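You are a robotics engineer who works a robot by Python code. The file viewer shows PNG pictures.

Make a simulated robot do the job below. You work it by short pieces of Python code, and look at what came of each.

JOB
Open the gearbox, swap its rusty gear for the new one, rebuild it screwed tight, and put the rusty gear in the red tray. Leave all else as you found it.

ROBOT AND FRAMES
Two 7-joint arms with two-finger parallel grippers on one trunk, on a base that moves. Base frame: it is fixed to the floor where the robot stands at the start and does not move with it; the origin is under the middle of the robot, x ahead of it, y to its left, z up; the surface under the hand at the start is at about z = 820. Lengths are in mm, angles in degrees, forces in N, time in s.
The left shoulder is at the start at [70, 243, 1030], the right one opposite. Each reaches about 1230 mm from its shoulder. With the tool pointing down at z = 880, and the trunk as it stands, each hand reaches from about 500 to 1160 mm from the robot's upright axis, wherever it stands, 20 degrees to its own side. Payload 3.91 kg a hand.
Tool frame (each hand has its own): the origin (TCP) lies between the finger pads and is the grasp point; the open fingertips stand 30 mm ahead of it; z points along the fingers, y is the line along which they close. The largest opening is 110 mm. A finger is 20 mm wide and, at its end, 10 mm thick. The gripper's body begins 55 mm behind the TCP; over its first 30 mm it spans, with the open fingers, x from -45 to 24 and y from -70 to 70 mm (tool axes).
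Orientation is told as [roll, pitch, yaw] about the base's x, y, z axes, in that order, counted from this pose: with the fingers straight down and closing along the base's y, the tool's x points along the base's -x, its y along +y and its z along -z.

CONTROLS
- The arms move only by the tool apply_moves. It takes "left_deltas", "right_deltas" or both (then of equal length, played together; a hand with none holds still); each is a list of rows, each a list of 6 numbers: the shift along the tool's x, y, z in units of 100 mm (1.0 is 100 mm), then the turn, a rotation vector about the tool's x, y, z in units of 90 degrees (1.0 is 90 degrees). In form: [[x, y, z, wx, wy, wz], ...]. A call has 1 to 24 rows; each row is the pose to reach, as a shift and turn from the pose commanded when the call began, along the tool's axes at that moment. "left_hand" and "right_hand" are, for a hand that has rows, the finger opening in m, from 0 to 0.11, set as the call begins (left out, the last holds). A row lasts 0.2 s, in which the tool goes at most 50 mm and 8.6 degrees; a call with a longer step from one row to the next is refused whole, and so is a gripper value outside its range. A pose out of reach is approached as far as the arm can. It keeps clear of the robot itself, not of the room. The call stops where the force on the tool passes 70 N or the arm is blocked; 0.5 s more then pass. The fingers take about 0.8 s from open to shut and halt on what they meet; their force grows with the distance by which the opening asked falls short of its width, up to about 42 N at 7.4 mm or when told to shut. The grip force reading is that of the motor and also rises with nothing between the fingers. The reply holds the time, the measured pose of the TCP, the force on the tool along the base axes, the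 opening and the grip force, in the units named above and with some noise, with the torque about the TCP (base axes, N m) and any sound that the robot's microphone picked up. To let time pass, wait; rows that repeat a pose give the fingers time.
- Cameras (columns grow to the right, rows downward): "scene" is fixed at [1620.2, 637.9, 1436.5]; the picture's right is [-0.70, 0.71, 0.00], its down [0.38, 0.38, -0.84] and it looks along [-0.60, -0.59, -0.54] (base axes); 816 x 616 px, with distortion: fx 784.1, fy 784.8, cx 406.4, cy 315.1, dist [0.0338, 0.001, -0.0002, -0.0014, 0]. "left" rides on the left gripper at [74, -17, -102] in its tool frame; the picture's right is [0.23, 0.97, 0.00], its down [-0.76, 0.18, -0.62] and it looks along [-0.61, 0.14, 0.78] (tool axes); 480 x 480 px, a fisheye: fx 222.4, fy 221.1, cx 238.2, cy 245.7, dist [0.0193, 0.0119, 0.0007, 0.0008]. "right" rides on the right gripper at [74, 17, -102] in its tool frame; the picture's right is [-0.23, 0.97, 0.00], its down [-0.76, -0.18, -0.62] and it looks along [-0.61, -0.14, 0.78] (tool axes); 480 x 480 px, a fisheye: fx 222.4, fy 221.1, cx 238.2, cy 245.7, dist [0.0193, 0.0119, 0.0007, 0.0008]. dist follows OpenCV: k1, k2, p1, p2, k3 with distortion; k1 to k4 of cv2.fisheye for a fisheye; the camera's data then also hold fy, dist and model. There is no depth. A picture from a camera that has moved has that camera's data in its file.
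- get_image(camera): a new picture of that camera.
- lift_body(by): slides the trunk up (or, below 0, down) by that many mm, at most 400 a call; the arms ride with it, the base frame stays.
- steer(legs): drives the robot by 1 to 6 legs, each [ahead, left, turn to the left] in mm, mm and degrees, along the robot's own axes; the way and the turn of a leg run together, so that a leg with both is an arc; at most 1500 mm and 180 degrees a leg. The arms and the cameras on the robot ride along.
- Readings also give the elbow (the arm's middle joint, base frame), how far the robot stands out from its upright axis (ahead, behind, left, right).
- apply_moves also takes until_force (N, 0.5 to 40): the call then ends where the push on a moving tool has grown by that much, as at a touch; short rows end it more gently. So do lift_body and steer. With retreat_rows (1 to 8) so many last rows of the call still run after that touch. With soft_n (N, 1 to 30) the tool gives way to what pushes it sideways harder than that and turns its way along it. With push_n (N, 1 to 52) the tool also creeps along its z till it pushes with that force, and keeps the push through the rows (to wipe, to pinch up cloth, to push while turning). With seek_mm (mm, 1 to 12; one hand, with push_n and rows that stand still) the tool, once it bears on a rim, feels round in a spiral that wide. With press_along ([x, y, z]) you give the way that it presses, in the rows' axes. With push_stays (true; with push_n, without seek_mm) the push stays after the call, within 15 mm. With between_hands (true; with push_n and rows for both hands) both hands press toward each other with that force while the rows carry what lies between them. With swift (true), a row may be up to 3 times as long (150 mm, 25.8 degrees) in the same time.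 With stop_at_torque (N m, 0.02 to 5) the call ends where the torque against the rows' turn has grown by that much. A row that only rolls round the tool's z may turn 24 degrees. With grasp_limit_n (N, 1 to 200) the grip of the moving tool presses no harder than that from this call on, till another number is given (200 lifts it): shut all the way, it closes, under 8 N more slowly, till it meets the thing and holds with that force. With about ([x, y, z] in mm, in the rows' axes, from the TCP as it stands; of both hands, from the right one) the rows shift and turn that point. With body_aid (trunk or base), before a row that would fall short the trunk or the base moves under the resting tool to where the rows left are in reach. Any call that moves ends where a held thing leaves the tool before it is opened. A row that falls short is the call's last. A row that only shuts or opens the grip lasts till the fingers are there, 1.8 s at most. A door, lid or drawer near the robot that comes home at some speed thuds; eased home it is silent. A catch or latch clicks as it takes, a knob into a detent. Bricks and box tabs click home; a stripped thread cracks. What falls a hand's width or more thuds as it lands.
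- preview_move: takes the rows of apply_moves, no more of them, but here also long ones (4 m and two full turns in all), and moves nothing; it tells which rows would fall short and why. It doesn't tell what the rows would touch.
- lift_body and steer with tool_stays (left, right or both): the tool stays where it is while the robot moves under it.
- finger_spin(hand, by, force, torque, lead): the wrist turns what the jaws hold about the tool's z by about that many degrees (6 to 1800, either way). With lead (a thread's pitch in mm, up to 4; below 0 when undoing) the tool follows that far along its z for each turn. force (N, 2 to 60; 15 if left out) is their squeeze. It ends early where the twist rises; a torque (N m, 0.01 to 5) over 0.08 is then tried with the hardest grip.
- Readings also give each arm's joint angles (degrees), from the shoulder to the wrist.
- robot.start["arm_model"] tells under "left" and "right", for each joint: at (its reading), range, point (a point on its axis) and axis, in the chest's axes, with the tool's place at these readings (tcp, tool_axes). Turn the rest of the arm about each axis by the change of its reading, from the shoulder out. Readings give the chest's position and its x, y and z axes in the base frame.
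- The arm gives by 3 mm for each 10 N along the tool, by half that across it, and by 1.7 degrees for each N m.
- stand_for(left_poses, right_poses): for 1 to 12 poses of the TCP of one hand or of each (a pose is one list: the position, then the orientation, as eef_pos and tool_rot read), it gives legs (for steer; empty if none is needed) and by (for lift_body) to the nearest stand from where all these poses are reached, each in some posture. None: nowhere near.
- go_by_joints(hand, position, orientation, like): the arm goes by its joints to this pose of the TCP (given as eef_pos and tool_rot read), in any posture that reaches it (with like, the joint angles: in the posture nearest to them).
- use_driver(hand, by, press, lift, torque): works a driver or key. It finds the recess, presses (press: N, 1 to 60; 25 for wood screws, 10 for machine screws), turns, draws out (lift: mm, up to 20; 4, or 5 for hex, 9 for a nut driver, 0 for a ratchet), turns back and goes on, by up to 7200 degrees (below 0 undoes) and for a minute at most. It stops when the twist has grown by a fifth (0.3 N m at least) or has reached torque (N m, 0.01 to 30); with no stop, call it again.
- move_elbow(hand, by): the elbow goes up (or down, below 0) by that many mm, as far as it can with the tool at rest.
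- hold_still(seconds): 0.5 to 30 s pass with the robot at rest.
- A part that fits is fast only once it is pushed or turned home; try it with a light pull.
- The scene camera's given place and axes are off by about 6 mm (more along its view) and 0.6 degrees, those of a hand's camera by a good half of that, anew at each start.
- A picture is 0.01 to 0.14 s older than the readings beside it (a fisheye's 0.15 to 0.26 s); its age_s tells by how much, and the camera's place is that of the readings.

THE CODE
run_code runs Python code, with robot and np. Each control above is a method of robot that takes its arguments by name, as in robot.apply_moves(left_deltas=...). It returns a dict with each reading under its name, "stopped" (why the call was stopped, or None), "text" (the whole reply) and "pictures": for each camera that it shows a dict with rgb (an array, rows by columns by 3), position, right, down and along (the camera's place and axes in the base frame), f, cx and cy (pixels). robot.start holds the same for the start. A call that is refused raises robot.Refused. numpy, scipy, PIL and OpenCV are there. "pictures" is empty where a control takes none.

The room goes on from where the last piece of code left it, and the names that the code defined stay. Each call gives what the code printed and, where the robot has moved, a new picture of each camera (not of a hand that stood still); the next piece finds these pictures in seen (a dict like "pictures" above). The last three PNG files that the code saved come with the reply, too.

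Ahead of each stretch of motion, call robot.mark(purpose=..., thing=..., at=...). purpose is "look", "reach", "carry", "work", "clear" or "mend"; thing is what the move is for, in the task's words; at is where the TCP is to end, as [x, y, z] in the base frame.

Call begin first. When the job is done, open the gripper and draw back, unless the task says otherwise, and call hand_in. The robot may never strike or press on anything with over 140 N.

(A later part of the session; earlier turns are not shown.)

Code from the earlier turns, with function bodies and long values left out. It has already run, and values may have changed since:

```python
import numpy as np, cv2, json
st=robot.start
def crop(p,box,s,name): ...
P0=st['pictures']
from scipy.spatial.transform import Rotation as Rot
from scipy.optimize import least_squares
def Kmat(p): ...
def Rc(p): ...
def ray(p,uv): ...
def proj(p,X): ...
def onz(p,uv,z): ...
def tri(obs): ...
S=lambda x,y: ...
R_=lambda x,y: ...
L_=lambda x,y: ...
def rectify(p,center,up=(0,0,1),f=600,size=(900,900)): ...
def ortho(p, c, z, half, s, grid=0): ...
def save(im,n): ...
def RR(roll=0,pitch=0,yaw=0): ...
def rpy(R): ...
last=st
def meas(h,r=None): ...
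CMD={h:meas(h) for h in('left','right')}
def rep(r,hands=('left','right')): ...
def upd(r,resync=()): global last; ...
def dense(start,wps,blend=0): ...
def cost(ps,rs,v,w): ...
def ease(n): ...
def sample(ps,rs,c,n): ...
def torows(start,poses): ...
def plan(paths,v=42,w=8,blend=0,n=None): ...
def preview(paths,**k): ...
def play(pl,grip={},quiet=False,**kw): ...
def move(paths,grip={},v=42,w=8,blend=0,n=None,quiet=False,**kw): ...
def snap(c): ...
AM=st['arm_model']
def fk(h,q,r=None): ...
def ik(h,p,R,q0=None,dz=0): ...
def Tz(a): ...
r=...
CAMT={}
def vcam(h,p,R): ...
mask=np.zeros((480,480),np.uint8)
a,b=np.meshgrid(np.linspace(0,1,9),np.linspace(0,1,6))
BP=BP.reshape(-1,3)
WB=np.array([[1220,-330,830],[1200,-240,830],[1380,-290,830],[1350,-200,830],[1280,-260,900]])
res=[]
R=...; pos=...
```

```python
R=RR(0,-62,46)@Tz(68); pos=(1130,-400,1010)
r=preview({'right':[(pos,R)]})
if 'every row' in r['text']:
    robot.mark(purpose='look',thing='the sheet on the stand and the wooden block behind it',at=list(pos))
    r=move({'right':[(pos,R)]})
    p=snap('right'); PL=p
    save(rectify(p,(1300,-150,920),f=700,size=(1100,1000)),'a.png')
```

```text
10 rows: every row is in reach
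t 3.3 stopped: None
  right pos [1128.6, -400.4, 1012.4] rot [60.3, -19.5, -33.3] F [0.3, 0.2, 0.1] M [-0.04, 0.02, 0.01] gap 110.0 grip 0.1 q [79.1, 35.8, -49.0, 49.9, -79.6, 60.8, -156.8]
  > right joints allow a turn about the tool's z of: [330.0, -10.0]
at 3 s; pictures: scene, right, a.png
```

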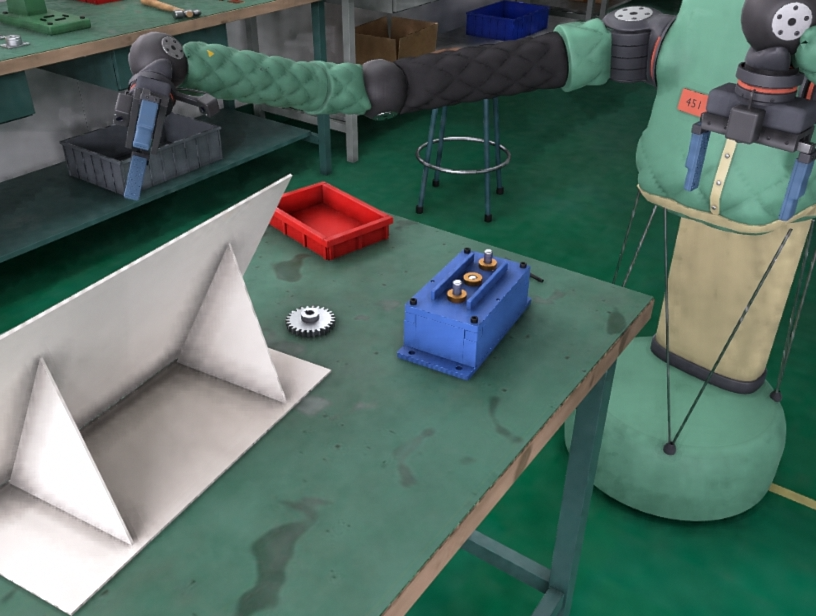

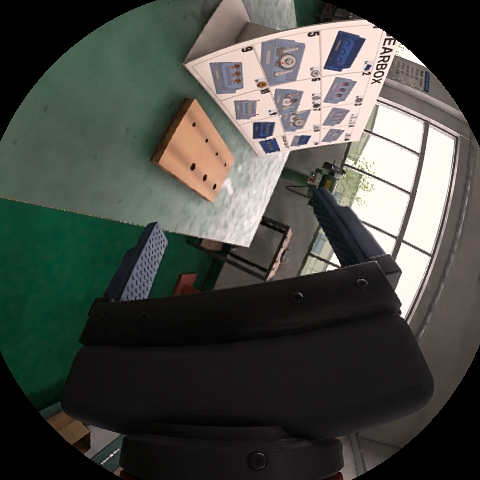

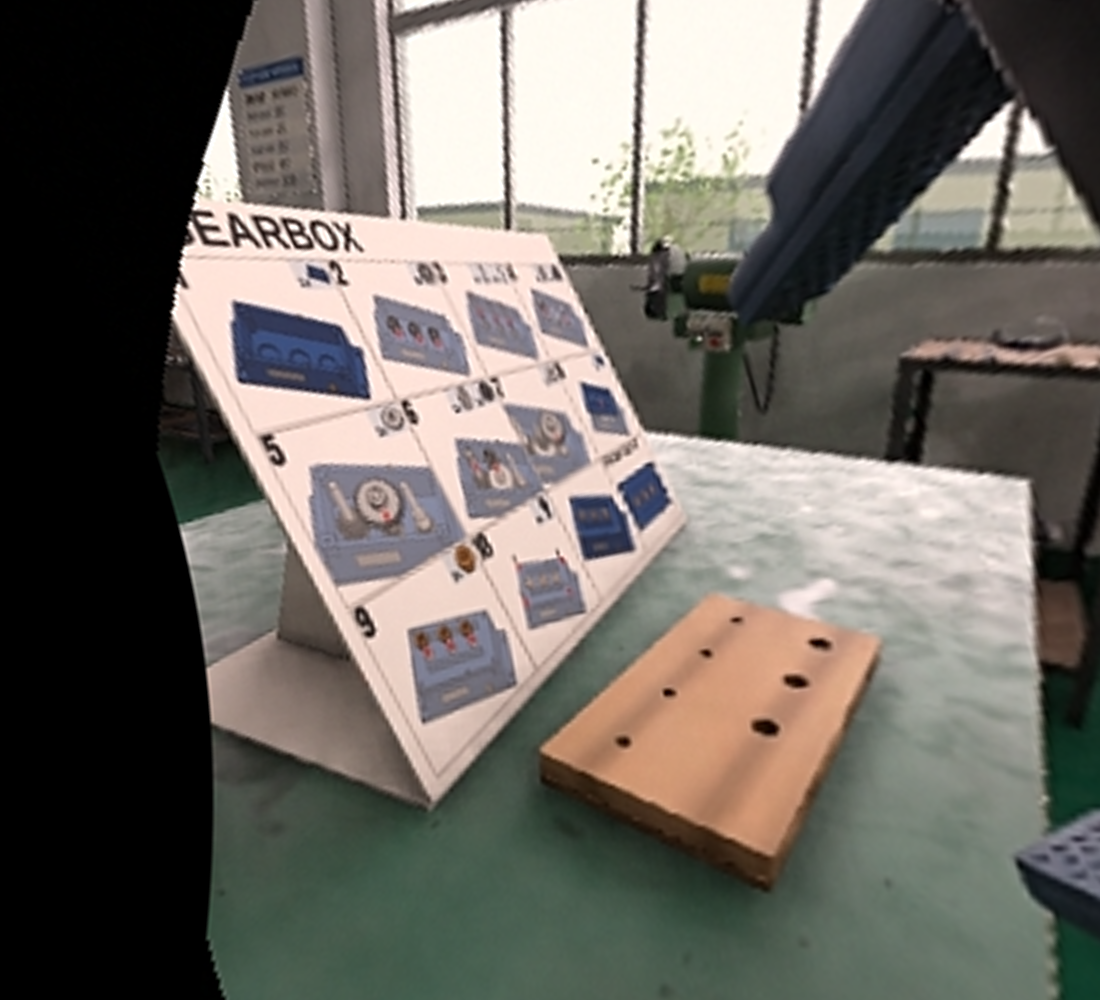

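```python
def avg(c,n=6):
    ps=[snap(c) for _ in range(n)]; p=dict(ps[0])
    p['rgb']=np.mean([np.asarray(q['rgb'],float) for q in ps],0).round().astype(np.uint8)
    for k in('position','right','down','along'): p[k]=np.mean([q[k] for q in ps],0)
    return p
PL=avg('right',8)
def unrect(p,center,uv,f,size,up=(0,0,1)):
    o=np.array(p['position'],float); a=np.array(center,float)-o; a/=np.linalg.norm(a)
    r=np.cross(a,up); r/=np.linalg.norm(r); d=np.cross(a,r)
    return proj(p,o+a*f+(uv[0]-size[0]/2)*r+(uv[1]-size[1]/2)*d)
U=lambda x,y:unrect(PL,(1300,-150,920),(x,y),700,(1100,1000))
A=onz(PL,U(433,803),822);B=onz(PL,U(688,520),822);print(A,B)
e=(B-A);Lb=np.linalg.norm(e);e/=Lb
o,d=ray(PL,U(548,236)); T=o+d*((B-o)@e)/(d@e); print(T); g=T-B;Hb=np.linalg.norm(g);g/=Hb; print(Lb,Hb,g, 'near top',A+g*Hb)
def sheet(u0,u1,v0,v1,s):
    u,v=np.meshgrid(np.arange(u0,u1,1/s),np.arange(v1,v0,-1/s))
    m=proj(PL,A+u[...,None]*e+v[...,None]*g).astype(np.float32)
    return cv2.remap(PL['rgb'],m[...,0],m[...,1],cv2.INTER_LANCZOS4)
save(sheet(-10,Lb+10,-10,Hb+10,3),'a.png')
save(sheet(0,Lb*0.75,Hb*0.3,Hb*0.62,4.5),'b.png')
crop(PL,(180,10,400,170),6,'c.png')
for uv in [(623,741),(669,692),(706,653),(737,620),(765,727),(796,681),(820,643)]: print(onz(PL,U(*uv),838))
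```

```text
[1161.88 -204.65  822.  ] [1562.39  -89.33  822.  ]
[1521.     54.39 1079.37]
416.7788758640375 297.6698210703886 [-0.14  0.48  0.86] near top [1120.5   -60.94 1079.37]
[1237.57 -253.96  838.  ]
[1286.57 -247.62  838.  ]
[1334.62 -241.59  838.  ]
[1383.47 -235.31  838.  ]
[1293.02 -298.83  838.  ]
[1341.94 -292.83  838.  ]
[1390.76 -286.05  838.  ]
at 3 s; pictures: a.png, b.png, c.png
```

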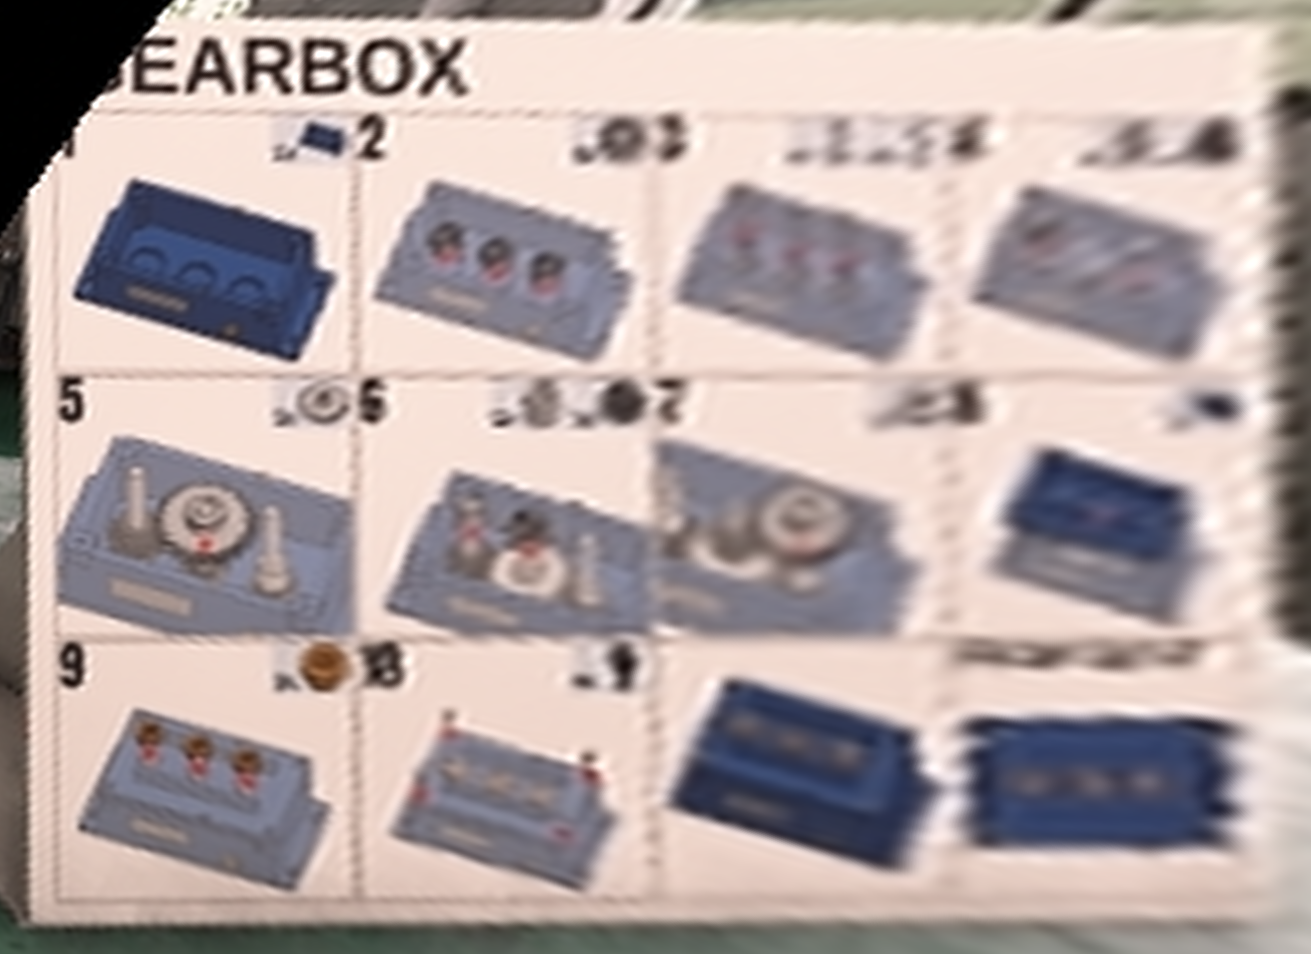

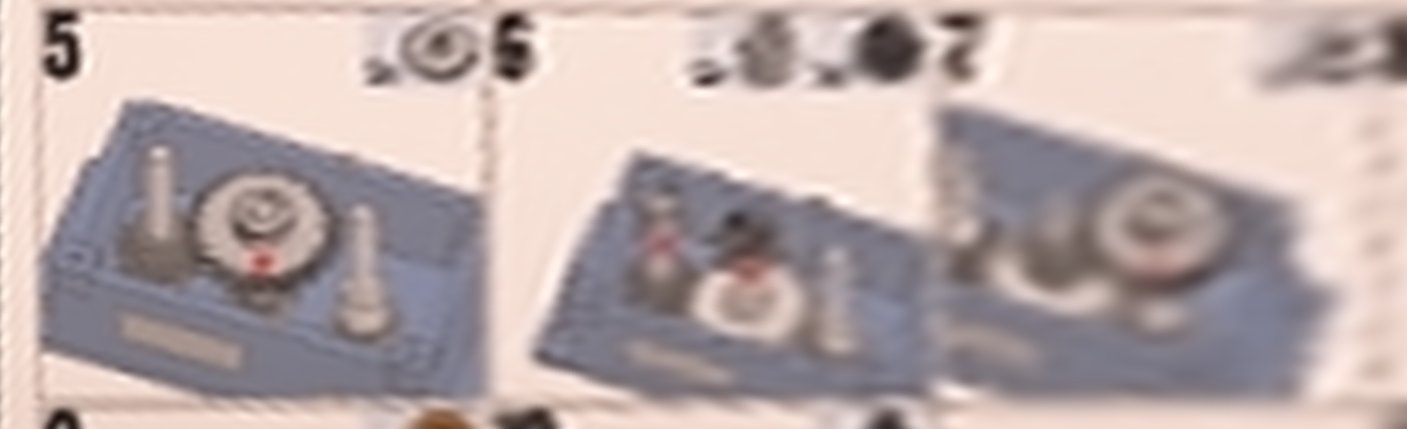

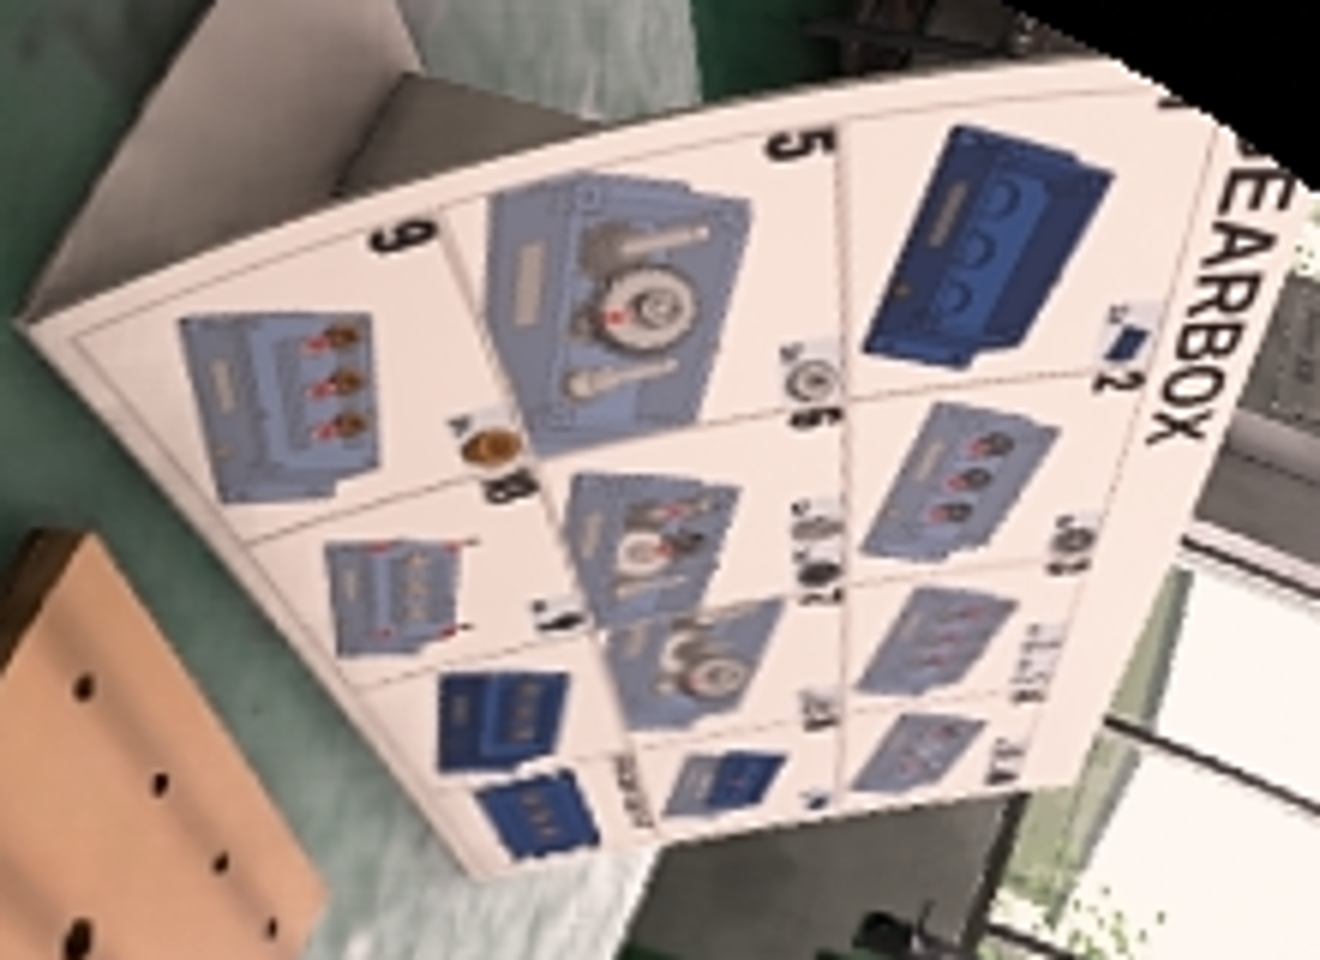

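```python
import time
Rk=RR(0,0,-92)
path={'right':[((860,-150,1010),RR(0,-10,-70)),((713,6,960),Rk),((713,6,895),Rk)]}
r=preview(path,blend=50)
if 'every row' in r['text']:
    robot.mark(purpose='reach',thing='hex key',at=[713,6,846])
    r=move(path,grip={'right':34},blend=50)
    PK=avg('right',4)
    save(ortho(PK,(730,-20),818,90,5,20),'a.png')
```

```text
18 rows: every row is in reach
t 7.8 stopped: None
  right pos [711.8, 6.8, 893.4] rot [0.3, -0.1, -92.2] F [-0.7, -0.1, 0.6] M [-0.01, 0.05, 0.03] gap 33.9 grip 0.1 q [95.2, 29.4, -89.6, 107.1, -85.6, 91.3, -10.1]
  > right joints allow a turn about the tool's z of: [180.0, -160.0]
at 8 s; pictures: scene, right, a.png
```

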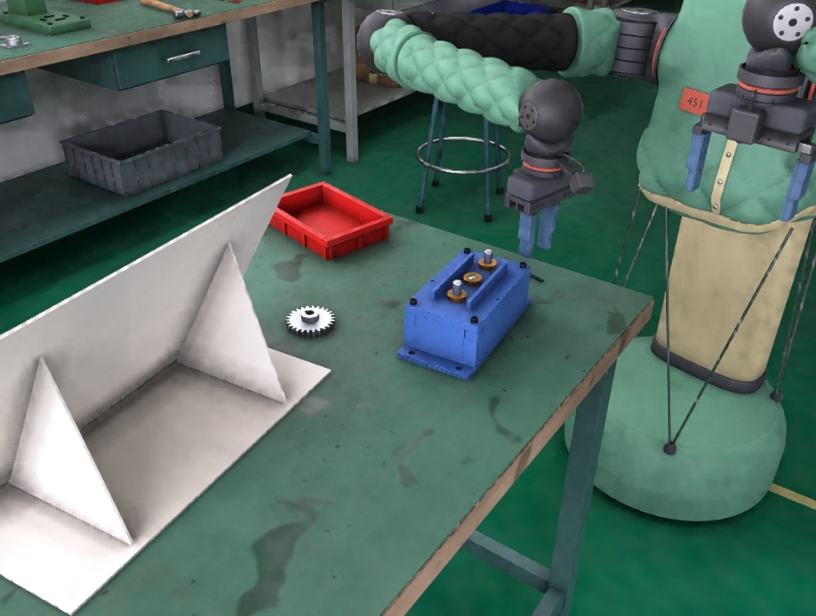

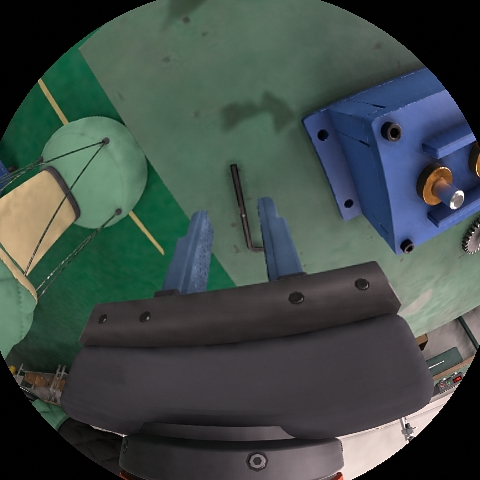

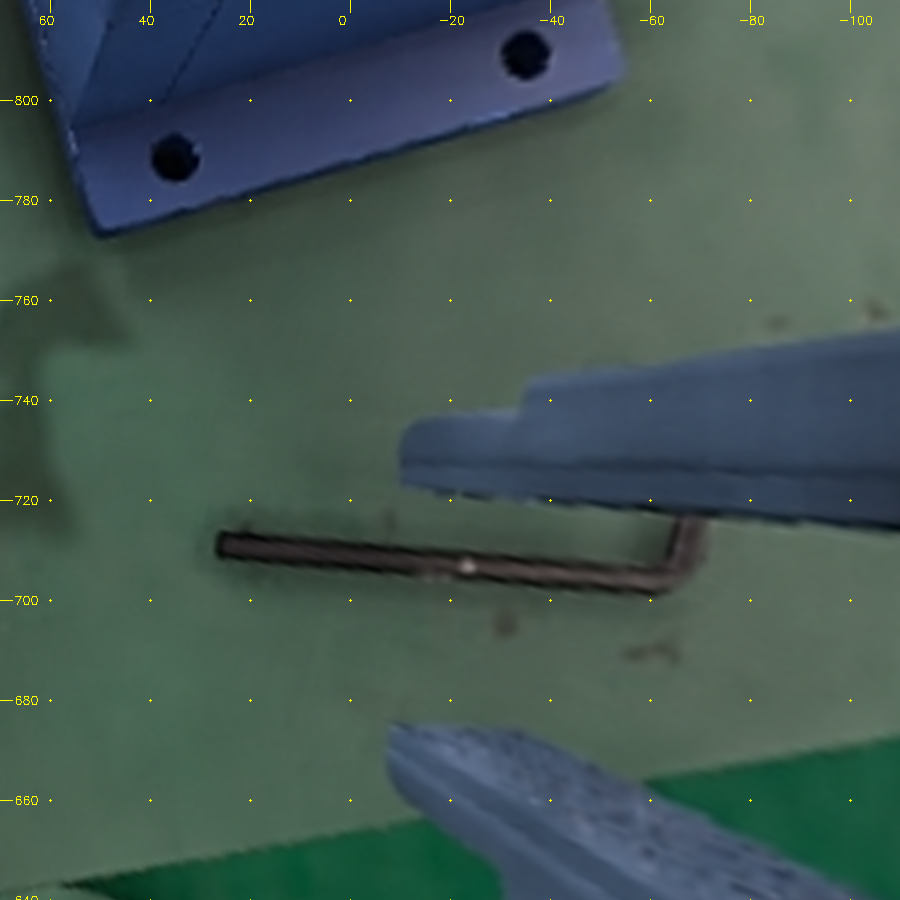

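```python
def overlay(p,box,s,polys=(),pts=(),gain=1.0,gamma=1.0):
    im=np.asarray(p['rgb']).astype(np.uint8)[box[1]:box[3],box[0]:box[2]]
    im=cv2.resize(im,None,fx=s,fy=s,interpolation=cv2.INTER_CUBIC)
    im=np.clip(255*gain*(im/255.)**gamma,0,255).astype(np.uint8).copy()
    T=lambda X:((proj(p,X)-[box[0],box[1]]+.5)*s-.5)
    for P in polys:
        P=np.array(P,float); Q=np.concatenate([np.linspace(a,b,8) for a,b in zip(P[:-1],P[1:])])
        cv2.polylines(im,[(T(Q)*16).astype(np.int32)],False,(255,255,0),1,cv2.LINE_AA,4)
    for X in pts: cv2.circle(im,tuple((T(np.array(X,float))*16).astype(int)),32,(255,0,0),-1,cv2.LINE_AA,4)
    for u in range((box[0]+9)//10*10,box[2],10):
        x=int((u-box[0]+.5)*s); cv2.line(im,(x,0),(x,6),(255,255,255),1); cv2.putText(im,str(u),(x-12,18),0,0.38,(255,255,255),1)
    for v in range((box[1]+9)//10*10,box[3],10):
        y=int((v-box[1]+.5)*s); cv2.line(im,(0,y),(6,y),(255,255,255),1); cv2.putText(im,str(v),(8,y+4),0,0.38,(255,255,255),1)
    return im
def fingers(pose,gap):
    p,R=pose;out=[]
    for sg in(1,-1):
        y=sg*gap/2;y2=y+sg*10
        out.append([p+R@np.array(v) for v in[(10,y,-50),(10,y,30),(-10,y,30),(-10,y,-50)]])
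        out.append([p+R@np.array(v) for v in[(10,y,30),(10,y2,30),(10,y2,10)]])
    return out
save(overlay(PK,(165,180,315,300),8,fingers(meas('right'),34),gamma=0.7),'a.png')
save(overlay(P0['right'],(90,170,400,310),4,fingers(meas('right',st),110),gamma=0.7),'b.png')
save(overlay(P0['left'],(80,165,400,310),4,fingers(meas('left',st),110),gamma=0.7),'c.png')
print(CAMT)
```

```text
{'left': (array([  74.5,  -16.4, -102.5]), array([[ 0.23, -0.76, -0.61],
       [ 0.97,  0.18,  0.14],
       [-0.  , -0.62,  0.78]])), 'right': (array([  73.28,   18.9 , -101.37]), array([[-0.23, -0.76, -0.61],
       [ 0.97, -0.18, -0.14],
       [-0.  , -0.62,  0.78]]))}
at 8 s; pictures: a.png, b.png, c.png
```

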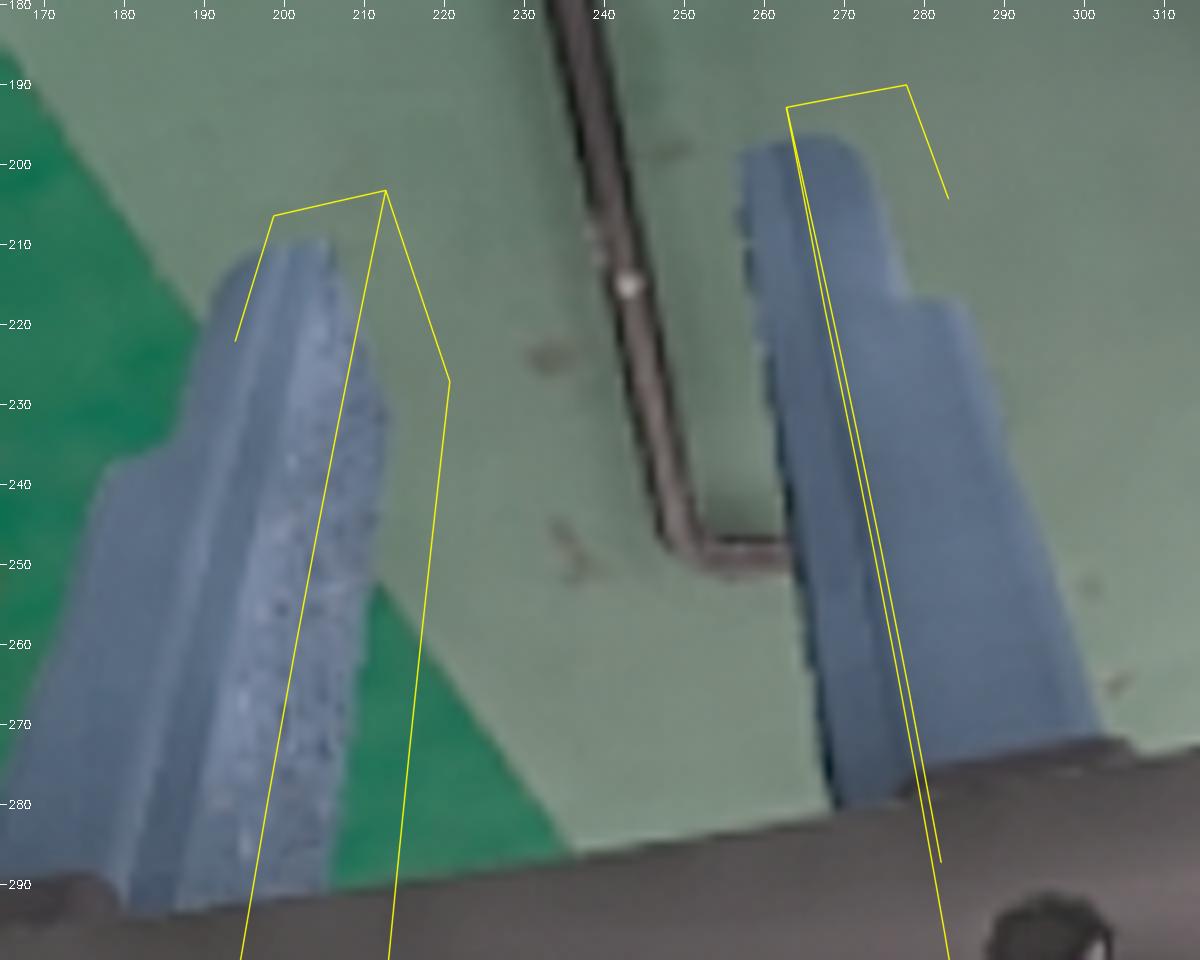

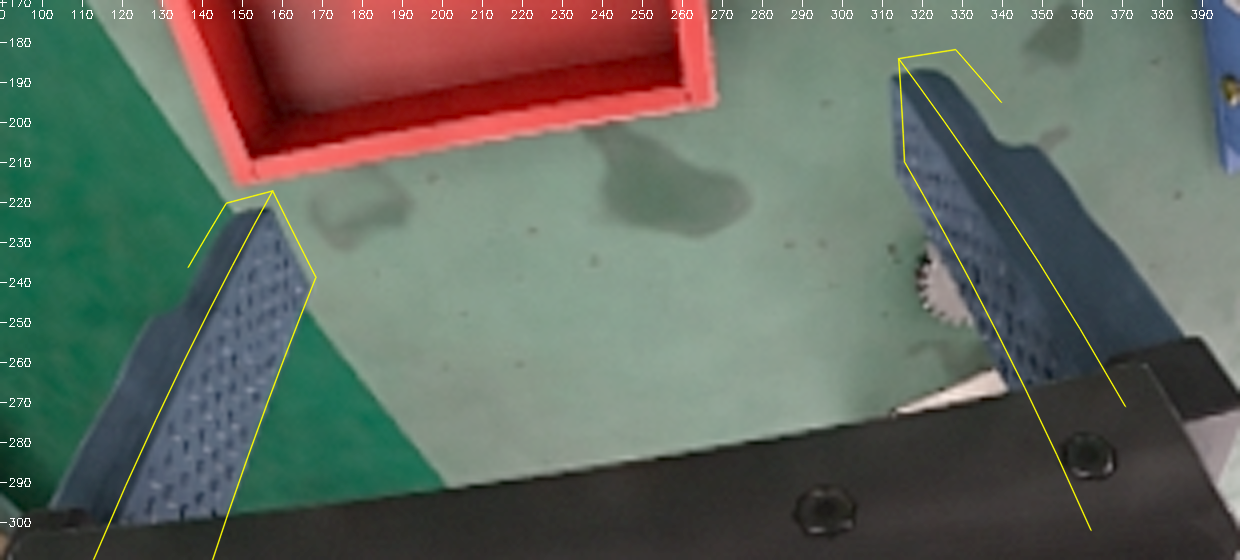

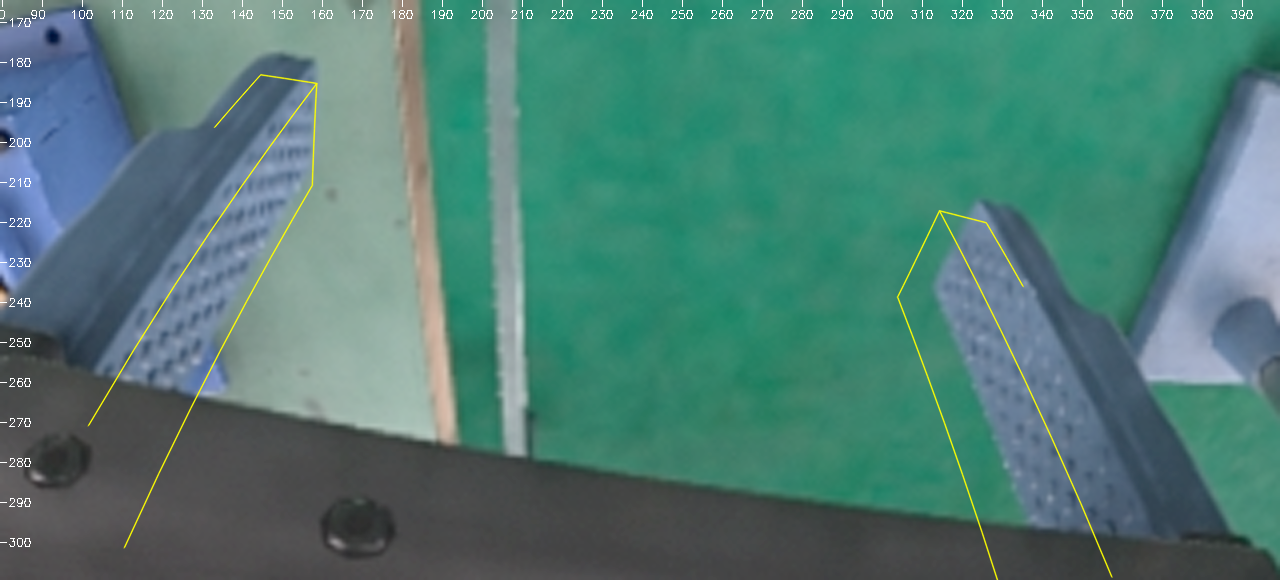

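```python
rs=[robot.get_image(camera='right') for _ in range(8)]
print(rs[0].keys()); print(rs[0]['text'])
for r in rs:
    c=r['pictures']['right']; print(r.get('right_eef_pos'),r.get('right_tool_rot'),c['position'],np.round(c['along'],4).tolist())
print(CMD['right'][0], CMD['right'][0]+CMD['right'][1]@np.array([74,17,-102]))
```

```text
dict_keys(['stopped', 'text', 'taken', 'pictures'])
taken
None None [729.4  79.8 995.8] [-0.1608, -0.603, -0.7814]
None None [729.4  79.8 995.8] [-0.1608, -0.603, -0.7814]
None None [729.4  79.8 995.8] [-0.1608, -0.603, -0.7814]
None None [729.4  79.8 995.8] [-0.1608, -0.603, -0.7814]
None None [729.4  79.8 995.8] [-0.1608, -0.603, -0.7814]
None None [729.4  79.8 995.8] [-0.1608, -0.603, -0.7814]
None None [729.4  79.8 995.8] [-0.1608, -0.603, -0.7814]
None None [729.4  79.8 995.8] [-0.1608, -0.603, -0.7814]
[713.   6. 895.] [732.57  79.36 997.  ]
at 8 s; pictures: none, as the robot has not moved
```

```python
for i in range(4):
    r=upd(robot.hold_still(seconds=0.5)); c=snap('right'); p,R=meas('right')
    print(r['time_s'],r['right_eef_pos'],r['right_tool_rot'],r['right_joint angles'],c['position'],np.round(c['along'],4).tolist(),R.T@(c['position']-p), r['left_eef_pos'], snap('left')['position'])
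print(r['text'])
```

```text
8.3 [711.7, 6.9, 893.6] [0.3, -0.1, -92.2] [95.2, 29.3, -89.6, 107.1, -85.6, 91.3, -10.1] [729.3  80.  995.9] [-0.1606, -0.6032, -0.7813] [  73.54   15.32 -102.35] [698.9, 287.3, 1063.3] [ 627.  270. 1164.]
8.8 [711.8, 6.8, 893.6] [0.3, -0.1, -92.2] [95.2, 29.3, -89.6, 107.1, -85.6, 91.3, -10.1] [729.3  79.9 996. ] [-0.1605, -0.6032, -0.7813] [  73.54   15.22 -102.45] [698.9, 287.3, 1063.4] [ 627.   269.9 1164. ]
9.3 [711.7, 6.8, 893.6] [0.3, -0.1, -92.2] [95.2, 29.3, -89.6, 107.1, -85.6, 91.3, -10.1] [729.3  79.9 996. ] [-0.1605, -0.6032, -0.7813] [  73.54   15.32 -102.45] [698.9, 287.3, 1063.4] [ 627.   269.9 1164. ]
9.8 [711.7, 6.8, 893.6] [0.3, -0.1, -92.2] [95.2, 29.3, -89.6, 107.1, -85.6, 91.3, -10.1] [729.3  79.9 996. ] [-0.1605, -0.6032, -0.7813] [  73.54   15.32 -102.45] [698.9, 287.3, 1063.4] [ 627.   269.9 1164. ]
time_s: 9.8
left_eef_pos: [698.9, 287.3, 1063.4]
left_tool_rot: [-0.1, 0.0, 0.0]
left_wrist_force: [0.3, 0.2, 0.3]
left_mean force: [0.17, -0.08, 0.27]
left_moment: [0.02, -0.03, 0.0]
left_finger_gap: 110.1
left_grasp_force: 0.0
left_joint angles: [89.0, 52.5, -62.4, 109.7, -81.4, 115.2, -121.1]
left_elbow: [424.2, 652.0, 1042.1]
right_eef_pos: [711.7, 6.8, 893.6]
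right_tool_rot: [0.3, -0.1, -92.2]
right_wrist_force: [0.1, -0.1, -0.5]
right_mean force: [-0.34, 0.03, -0.42]
right_moment: [0.06, 0.0, -0.05]
right_finger_gap: 33.9
right_grasp_force: 0.0
right_joint angles: [95.2, 29.3, -89.6, 107.1, -85.6, 91.3, -10.1]
right_elbow: [558.8, -473.4, 1076.9]
trunk travel left (down, up): [-475.0, 465.0]
robot x, y, heading: [0.8, 0.8, 0.2]
stands out: [767.0, 270.0, 749.0, 547.0]
chest position: [9.9, 0.4, 1029.8]
chest axes: [[0.9999, 0.0, -0.01], [0.0, 1.0, -0.0019], [0.01, 0.0019, 0.9999]]
at 10 s; pictures: scene
```

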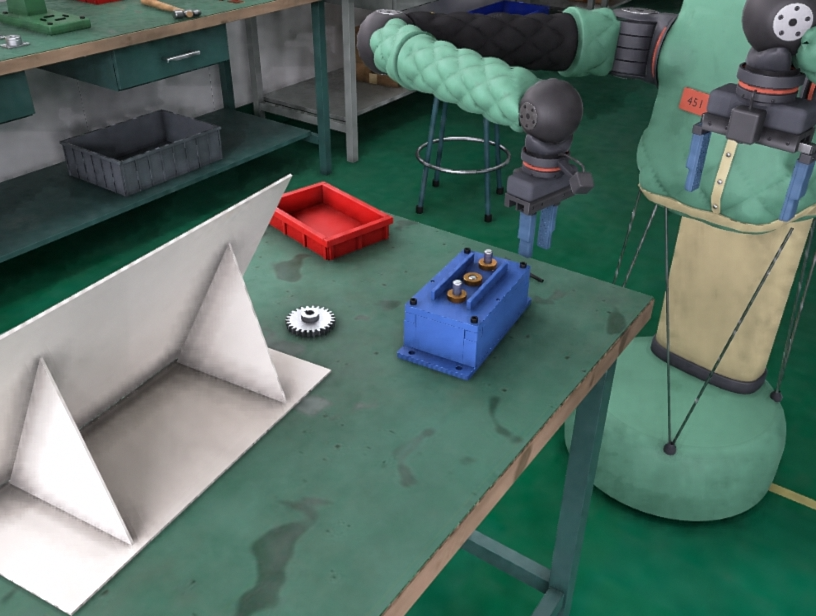

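```python
PK=avg('right',4); PL0=avg('left',5); PS=avg('scene',5)
save(overlay(PK,(295,60,480,270),5,gamma=0.7),'a.png')
save(overlay(PL0,(30,110,140,270),7,gamma=0.7),'b.png')
save(overlay(P0['right'],(350,35,470,230),6,gamma=0.7),'c.png')
```

```text
at 10 s; pictures: a.png, b.png, c.png
```

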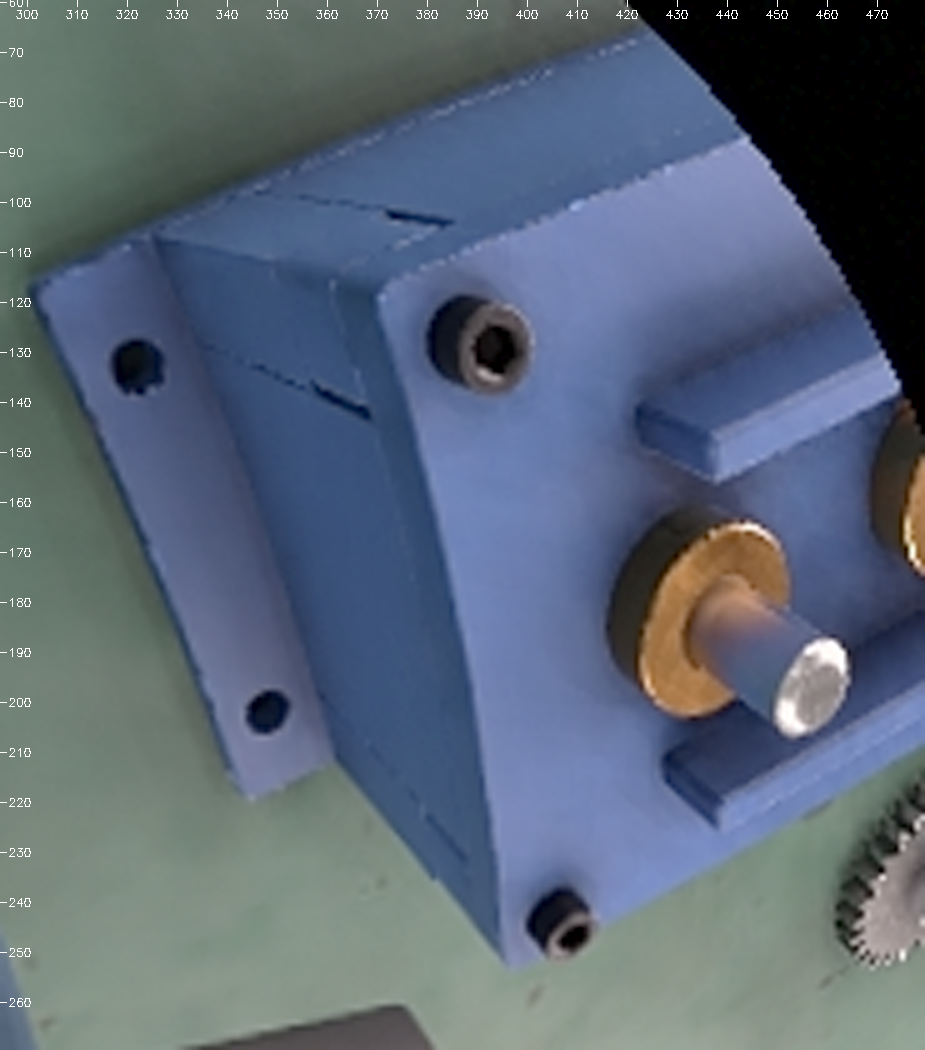

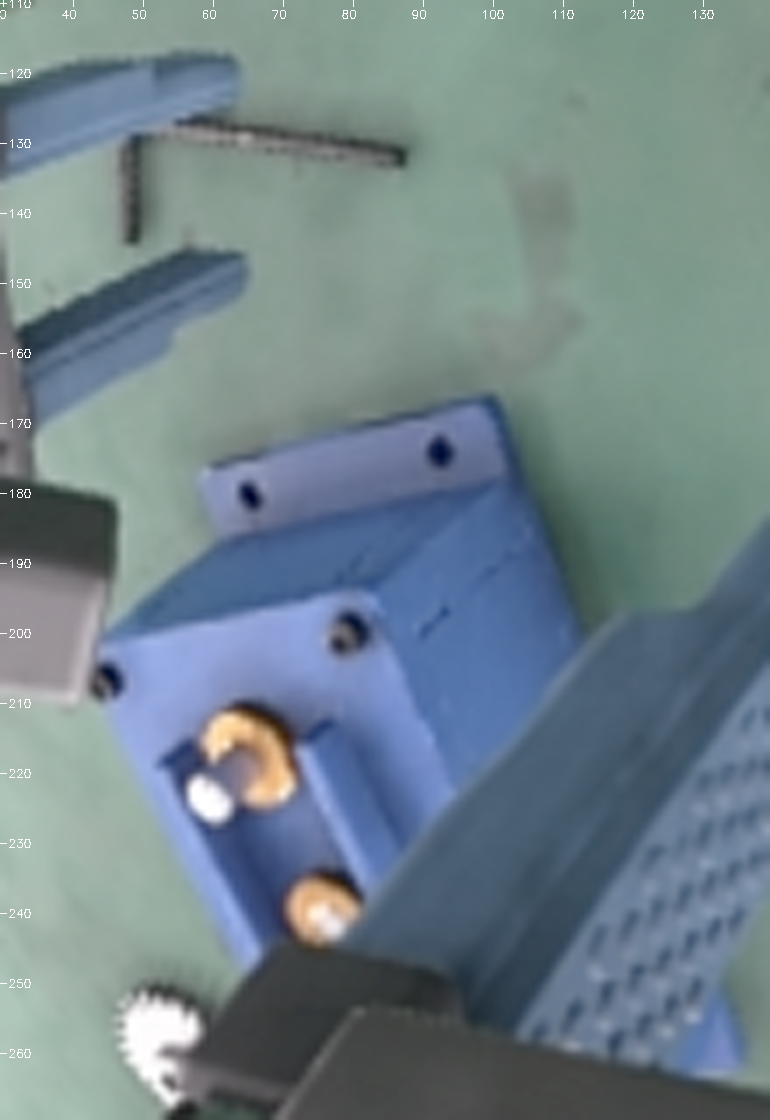

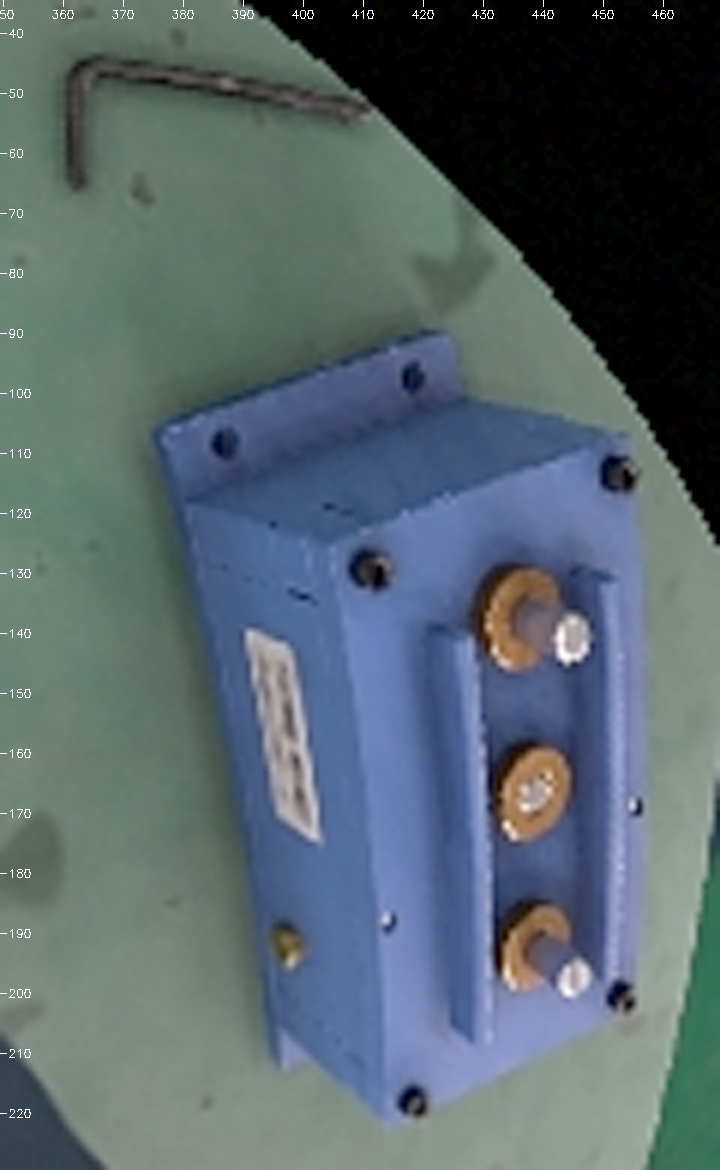

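```python
def nomcam(h):
    s=1 if h=='right' else -1
    r=np.array([-0.228*s,0.9737,0]); a=np.array([-0.6056,-0.1420*s,0.783]); a/=np.linalg.norm(a); r-=a*(r@a); r/=np.linalg.norm(r)
    return np.array([74.,17*s,-102]),np.stack([r,np.cross(a,r),a],1)
NOM={h:nomcam(h) for h in('left','right')}
DC={k:np.zeros(6) for k in('left','right','scene')}
def cal(p,name,dc=None):
    d=(DC[name] if dc is None else dc); q=dict(p); R=Rc(p); M=R@Rot.from_rotvec(np.radians(d[3:])).as_matrix()
    q.update(position=np.array(p['position'])+R@d[:3],right=M[:,0],down=M[:,1],along=M[:,2]); return q
def toolpose(p,h):
    R=Rc(p)@NOM[h][1].T; return np.array(p['position'])-R@NOM[h][0],R
def px(box,s): return lambda x,y:(box[0]+(x+.5)/s-.5,box[1]+(y+.5)/s-.5)
VIEW={'S':(PS,'scene'),'R0':(P0['right'],'right'),'RK':(PK,'right'),'L0':(PL0,'left')}
OBS=[]
def addobs(v,f,d,w=1.0):
    for k,uv in d.items(): OBS.append((v,k,f(*uv),w))
addobs('RK',px((295,60),5),dict(sNL=(497,349),sNR=(571,934),shN=(812,686),fNL=(137,366),fNR=(268,711)))
addobs('R0',px((350,35),6),dict(sNR=(376,569),sNL=(624,476),sFR=(416,1104),sFL=(625,999),shN=(572,638),shF=(574,978),shM=(534,791),fNR=(226,442),fNL=(413,377),dR=(388,920),dL=(636,806)))
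addobs('L0',px((30,110),7),dict(sNL=(343,637),shN=(210,799),shM=(326,919),fNL=(440,452),fNR=(250,495),ktip=(405,157)))
addobs('S',px((380,220),6),dict(sNR=(522,178),sNL=(860,264),sFR=(200,481),sFL=(566,590),shN=(650,187),shM=(556,345),shF=(465,374),dR=(316,368),dL=(709,476),ktip=(980,365)))
FOBS=[('RK',(10,-17,30),(205.5,209.5)),('RK',(10,17,30),(256.5,198.5)),('RK',(-10,-17,30),(213.3,231)),
('R0',(10,-55,30),(157,221.5)),('R0',(10,55,30),(312.5,188.5)),('R0',(-10,-55,30),(167.5,242)),('R0',(-10,55,30),(313,213)),
('L0',(10,-55,30),(158,180)),('L0',(-10,-55,30),(157.5,207)),('L0',(10,55,30),(323.5,215)),('L0',(-10,55,30),(313.5,236))]
def BA(extra=None,show=True):
    names=sorted({o[1] for o in OBS}); names=[n for n in names if sum(o[1]==n for o in OBS)>1]
    X0=[tri([(cal(*VIEW[o[0]]),o[2]) for o in OBS if o[1]==n])[0] for n in names]; cams=['left','right','scene']
    ob=[o for o in OBS if o[1] in names]
    def f(x):
        dc={c:x[6*i:6*i+6] for i,c in enumerate(cams)}; X=dict(zip(names,x[18:].reshape(-1,3)))
        V={v:cal(p,c,dc[c]) for v,(p,c) in VIEW.items()}
        r=[(proj(V[v],X[k])-uv)/0.5*w for v,k,uv,w in ob]
        for v,xt,uv in FOBS:
            p,R=toolpose(*VIEW[v]); r.append((proj(V[v],p+R@np.array(xt))-uv)/1.0)
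        for c in cams: r.append(dc[c]/(np.array([6,6,10,.6,.6,.6]) if c=='scene' else np.array([2.5,2.5,3,.3,.3,.3])))
        if extra: r.append(np.atleast_1d(extra(X)))
        return np.concatenate(r)
    s=least_squares(f,np.r_[np.concatenate([DC[c] for c in cams]),np.ravel(X0)],loss='soft_l1',f_scale=2)
    for i,c in enumerate(cams): DC[c]=s.x[6*i:6*i+6].copy()
    X=dict(zip(names,s.x[18:].reshape(-1,3))); sd=np.sqrt(np.diag(np.linalg.inv(s.jac.T@s.jac)))
    if show:
        for i,c in enumerate(cams): print(c,DC[c],'sd',sd[6*i:6*i+6])
        for i,n in enumerate(names): print(n,X[n],'sd',sd[18+3*i:21+3*i],[(o[0],(s.fun[2*j:2*j+2]*0.5/o[3]).round(1).tolist()) for j,o in enumerate(ob) if o[1]==n and np.abs(s.fun[2*j:2*j+2]).max()>1.2])
        print('fingers',s.fun[2*len(ob):2*len(ob)+2*len(FOBS)].round(1),'cost',s.cost)
    return X
X=BA()
save(ortho(cal(PK,'right'),(715,-15),818,60,8,10),'a.png')
print(toolpose(PK,'right')[0],rpy(toolpose(PK,'right')[1]))
```

```text
left [-1.68  1.24  8.48  0.09 -0.37  0.11] sd [0.65 0.69 0.94 0.22 0.16 0.16]
right [ 3.   -1.71 -1.17  0.23  0.13 -0.19] sd [0.69 0.62 0.84 0.21 0.22 0.12]
scene [ 0.07 -1.78 10.25  0.18 -0.35 -0.25] sd [4.75 5.07 7.1  0.26 0.26 0.46]
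dL [900.16  86.88 889.49] sd [1.01 1.29 1.53] []
dR [927.33  -7.27 889.44] sd [1.01 1.27 1.46] []
fNL [789.81  40.71 825.2 ] sd [0.63 0.65 1.81] []
fNR [809.51 -26.31 825.45] sd [0.61 0.84 1.55] []
ktip [716.07  31.32 819.75] sd [0.99 1.46 2.15] []
sFL [963.02  99.54 893.88] sd [1.13 1.55 1.6 ] []
sFR [987.44  14.82 894.56] sd [1.2  1.56 1.55] []
sNL [806.52  54.59 894.2 ] sd [0.75 0.63 1.35] []
sNR [830.84 -29.75 894.47] sd [0.61 0.8  1.21] []
shF [938.01  46.89 914.5 ] sd [1.02 1.34 1.46] []
shM [889.63  32.43 896.76] sd [0.84 0.97 1.37] []
shN [842.67  19.68 913.89] sd [0.73 0.73 1.18] []
fingers [ 0.6 -0.6 -0.9  0.2  1.1  1.4 -0.1 -1.  -0.7  0.2  0.1 -0.2  0.2  1.2  0.9 -0.1  0.2  0.3 -0.1 -0.8 -1.4  1. ] cost 15.69336766659775
[710.07   6.16 894.21] [  0.3   -0.23 -92.13]
at 10 s; pictures: a.png
```

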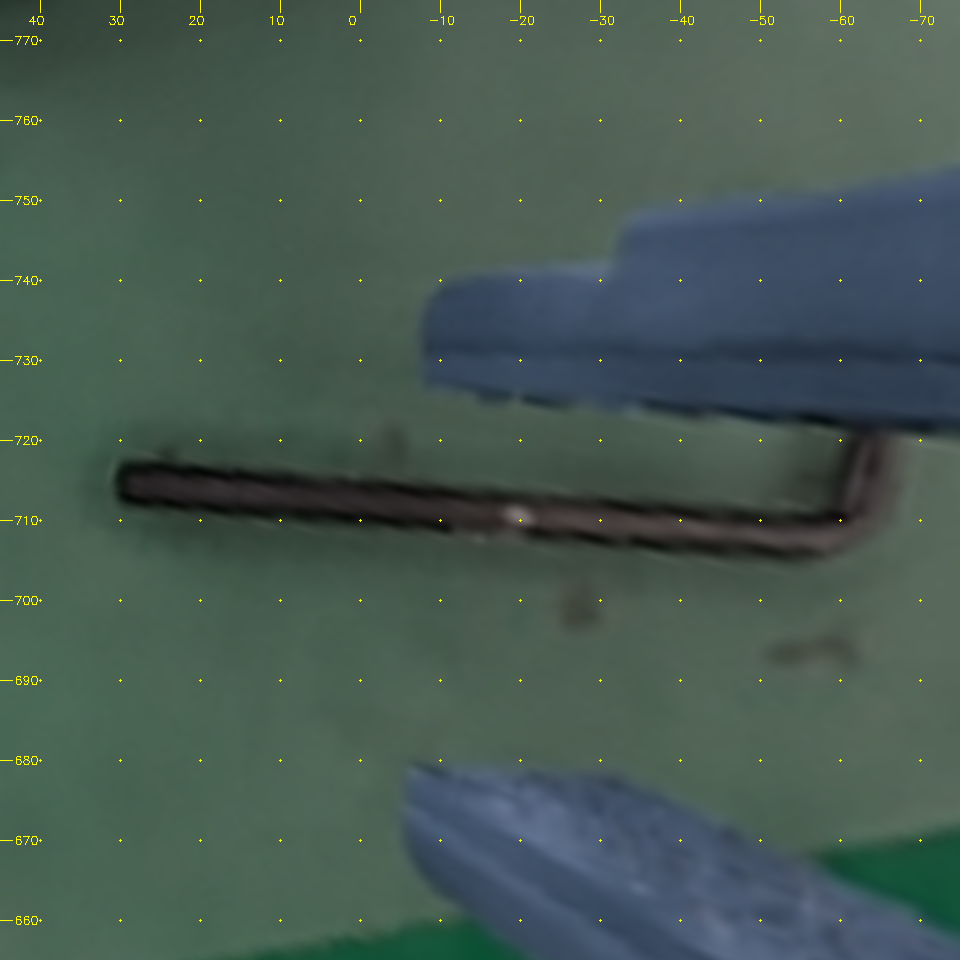

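```python
Rk=RR(0,0,-94.4)
robot.mark(purpose='reach',thing='hex key',at=[715,8,850])
r=move({'right':[((715.3,8,856),Rk)]},grip={'right':20},v=20)
p0=CMD['right'][0].copy()
r=play({'right':[(p0-[0,0,0.8*(i+1)],Rk) for i in range(14)]},until_force=2.5)
PK2=snap('right'); print(toolpose(PK2,'right')[0])
save(overlay(PK2,(170,120,310,290),6,gamma=0.7),'a.png')
```

```text
t 10.7 stopped: None
  right pos [714.1, 7.7, 856.4] rot [0.1, -0.3, -94.5] F [0.0, 0.3, -0.3] M [-0.03, -0.01, 0.02] gap 19.8 grip 0.0 q [93.0, 29.1, -91.0, 106.8, -88.1, 89.7, -7.8]
  > right joints allow a turn about the tool's z of: [180.0, -160.0]
t 13.5 stopped: stopped in row 11 (right hand): the force on the tool changed by as much as was asked; the commanded pose now lies on the row's line, as far along as the tool got
  right pos [715.5, 8.2, 850.4] rot [0.1, -0.3, -94.4] F [-0.6, -0.1, 1.5] M [0.07, 0.07, 0.01] gap 19.9 grip 0.8 q [92.6, 29.0, -91.2, 106.5, -88.5, 89.4, -8.1]
  > right joints allow a turn about the tool's z of: [180.0, -160.0]
  > stopped in row 11 (right hand): the force on the tool changed by as much as was asked; the commanded pose now lies on the row's line, as far along as the tool got
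[715.38   7.96 849.65]
at 13 s; pictures: scene, right, a.png
```

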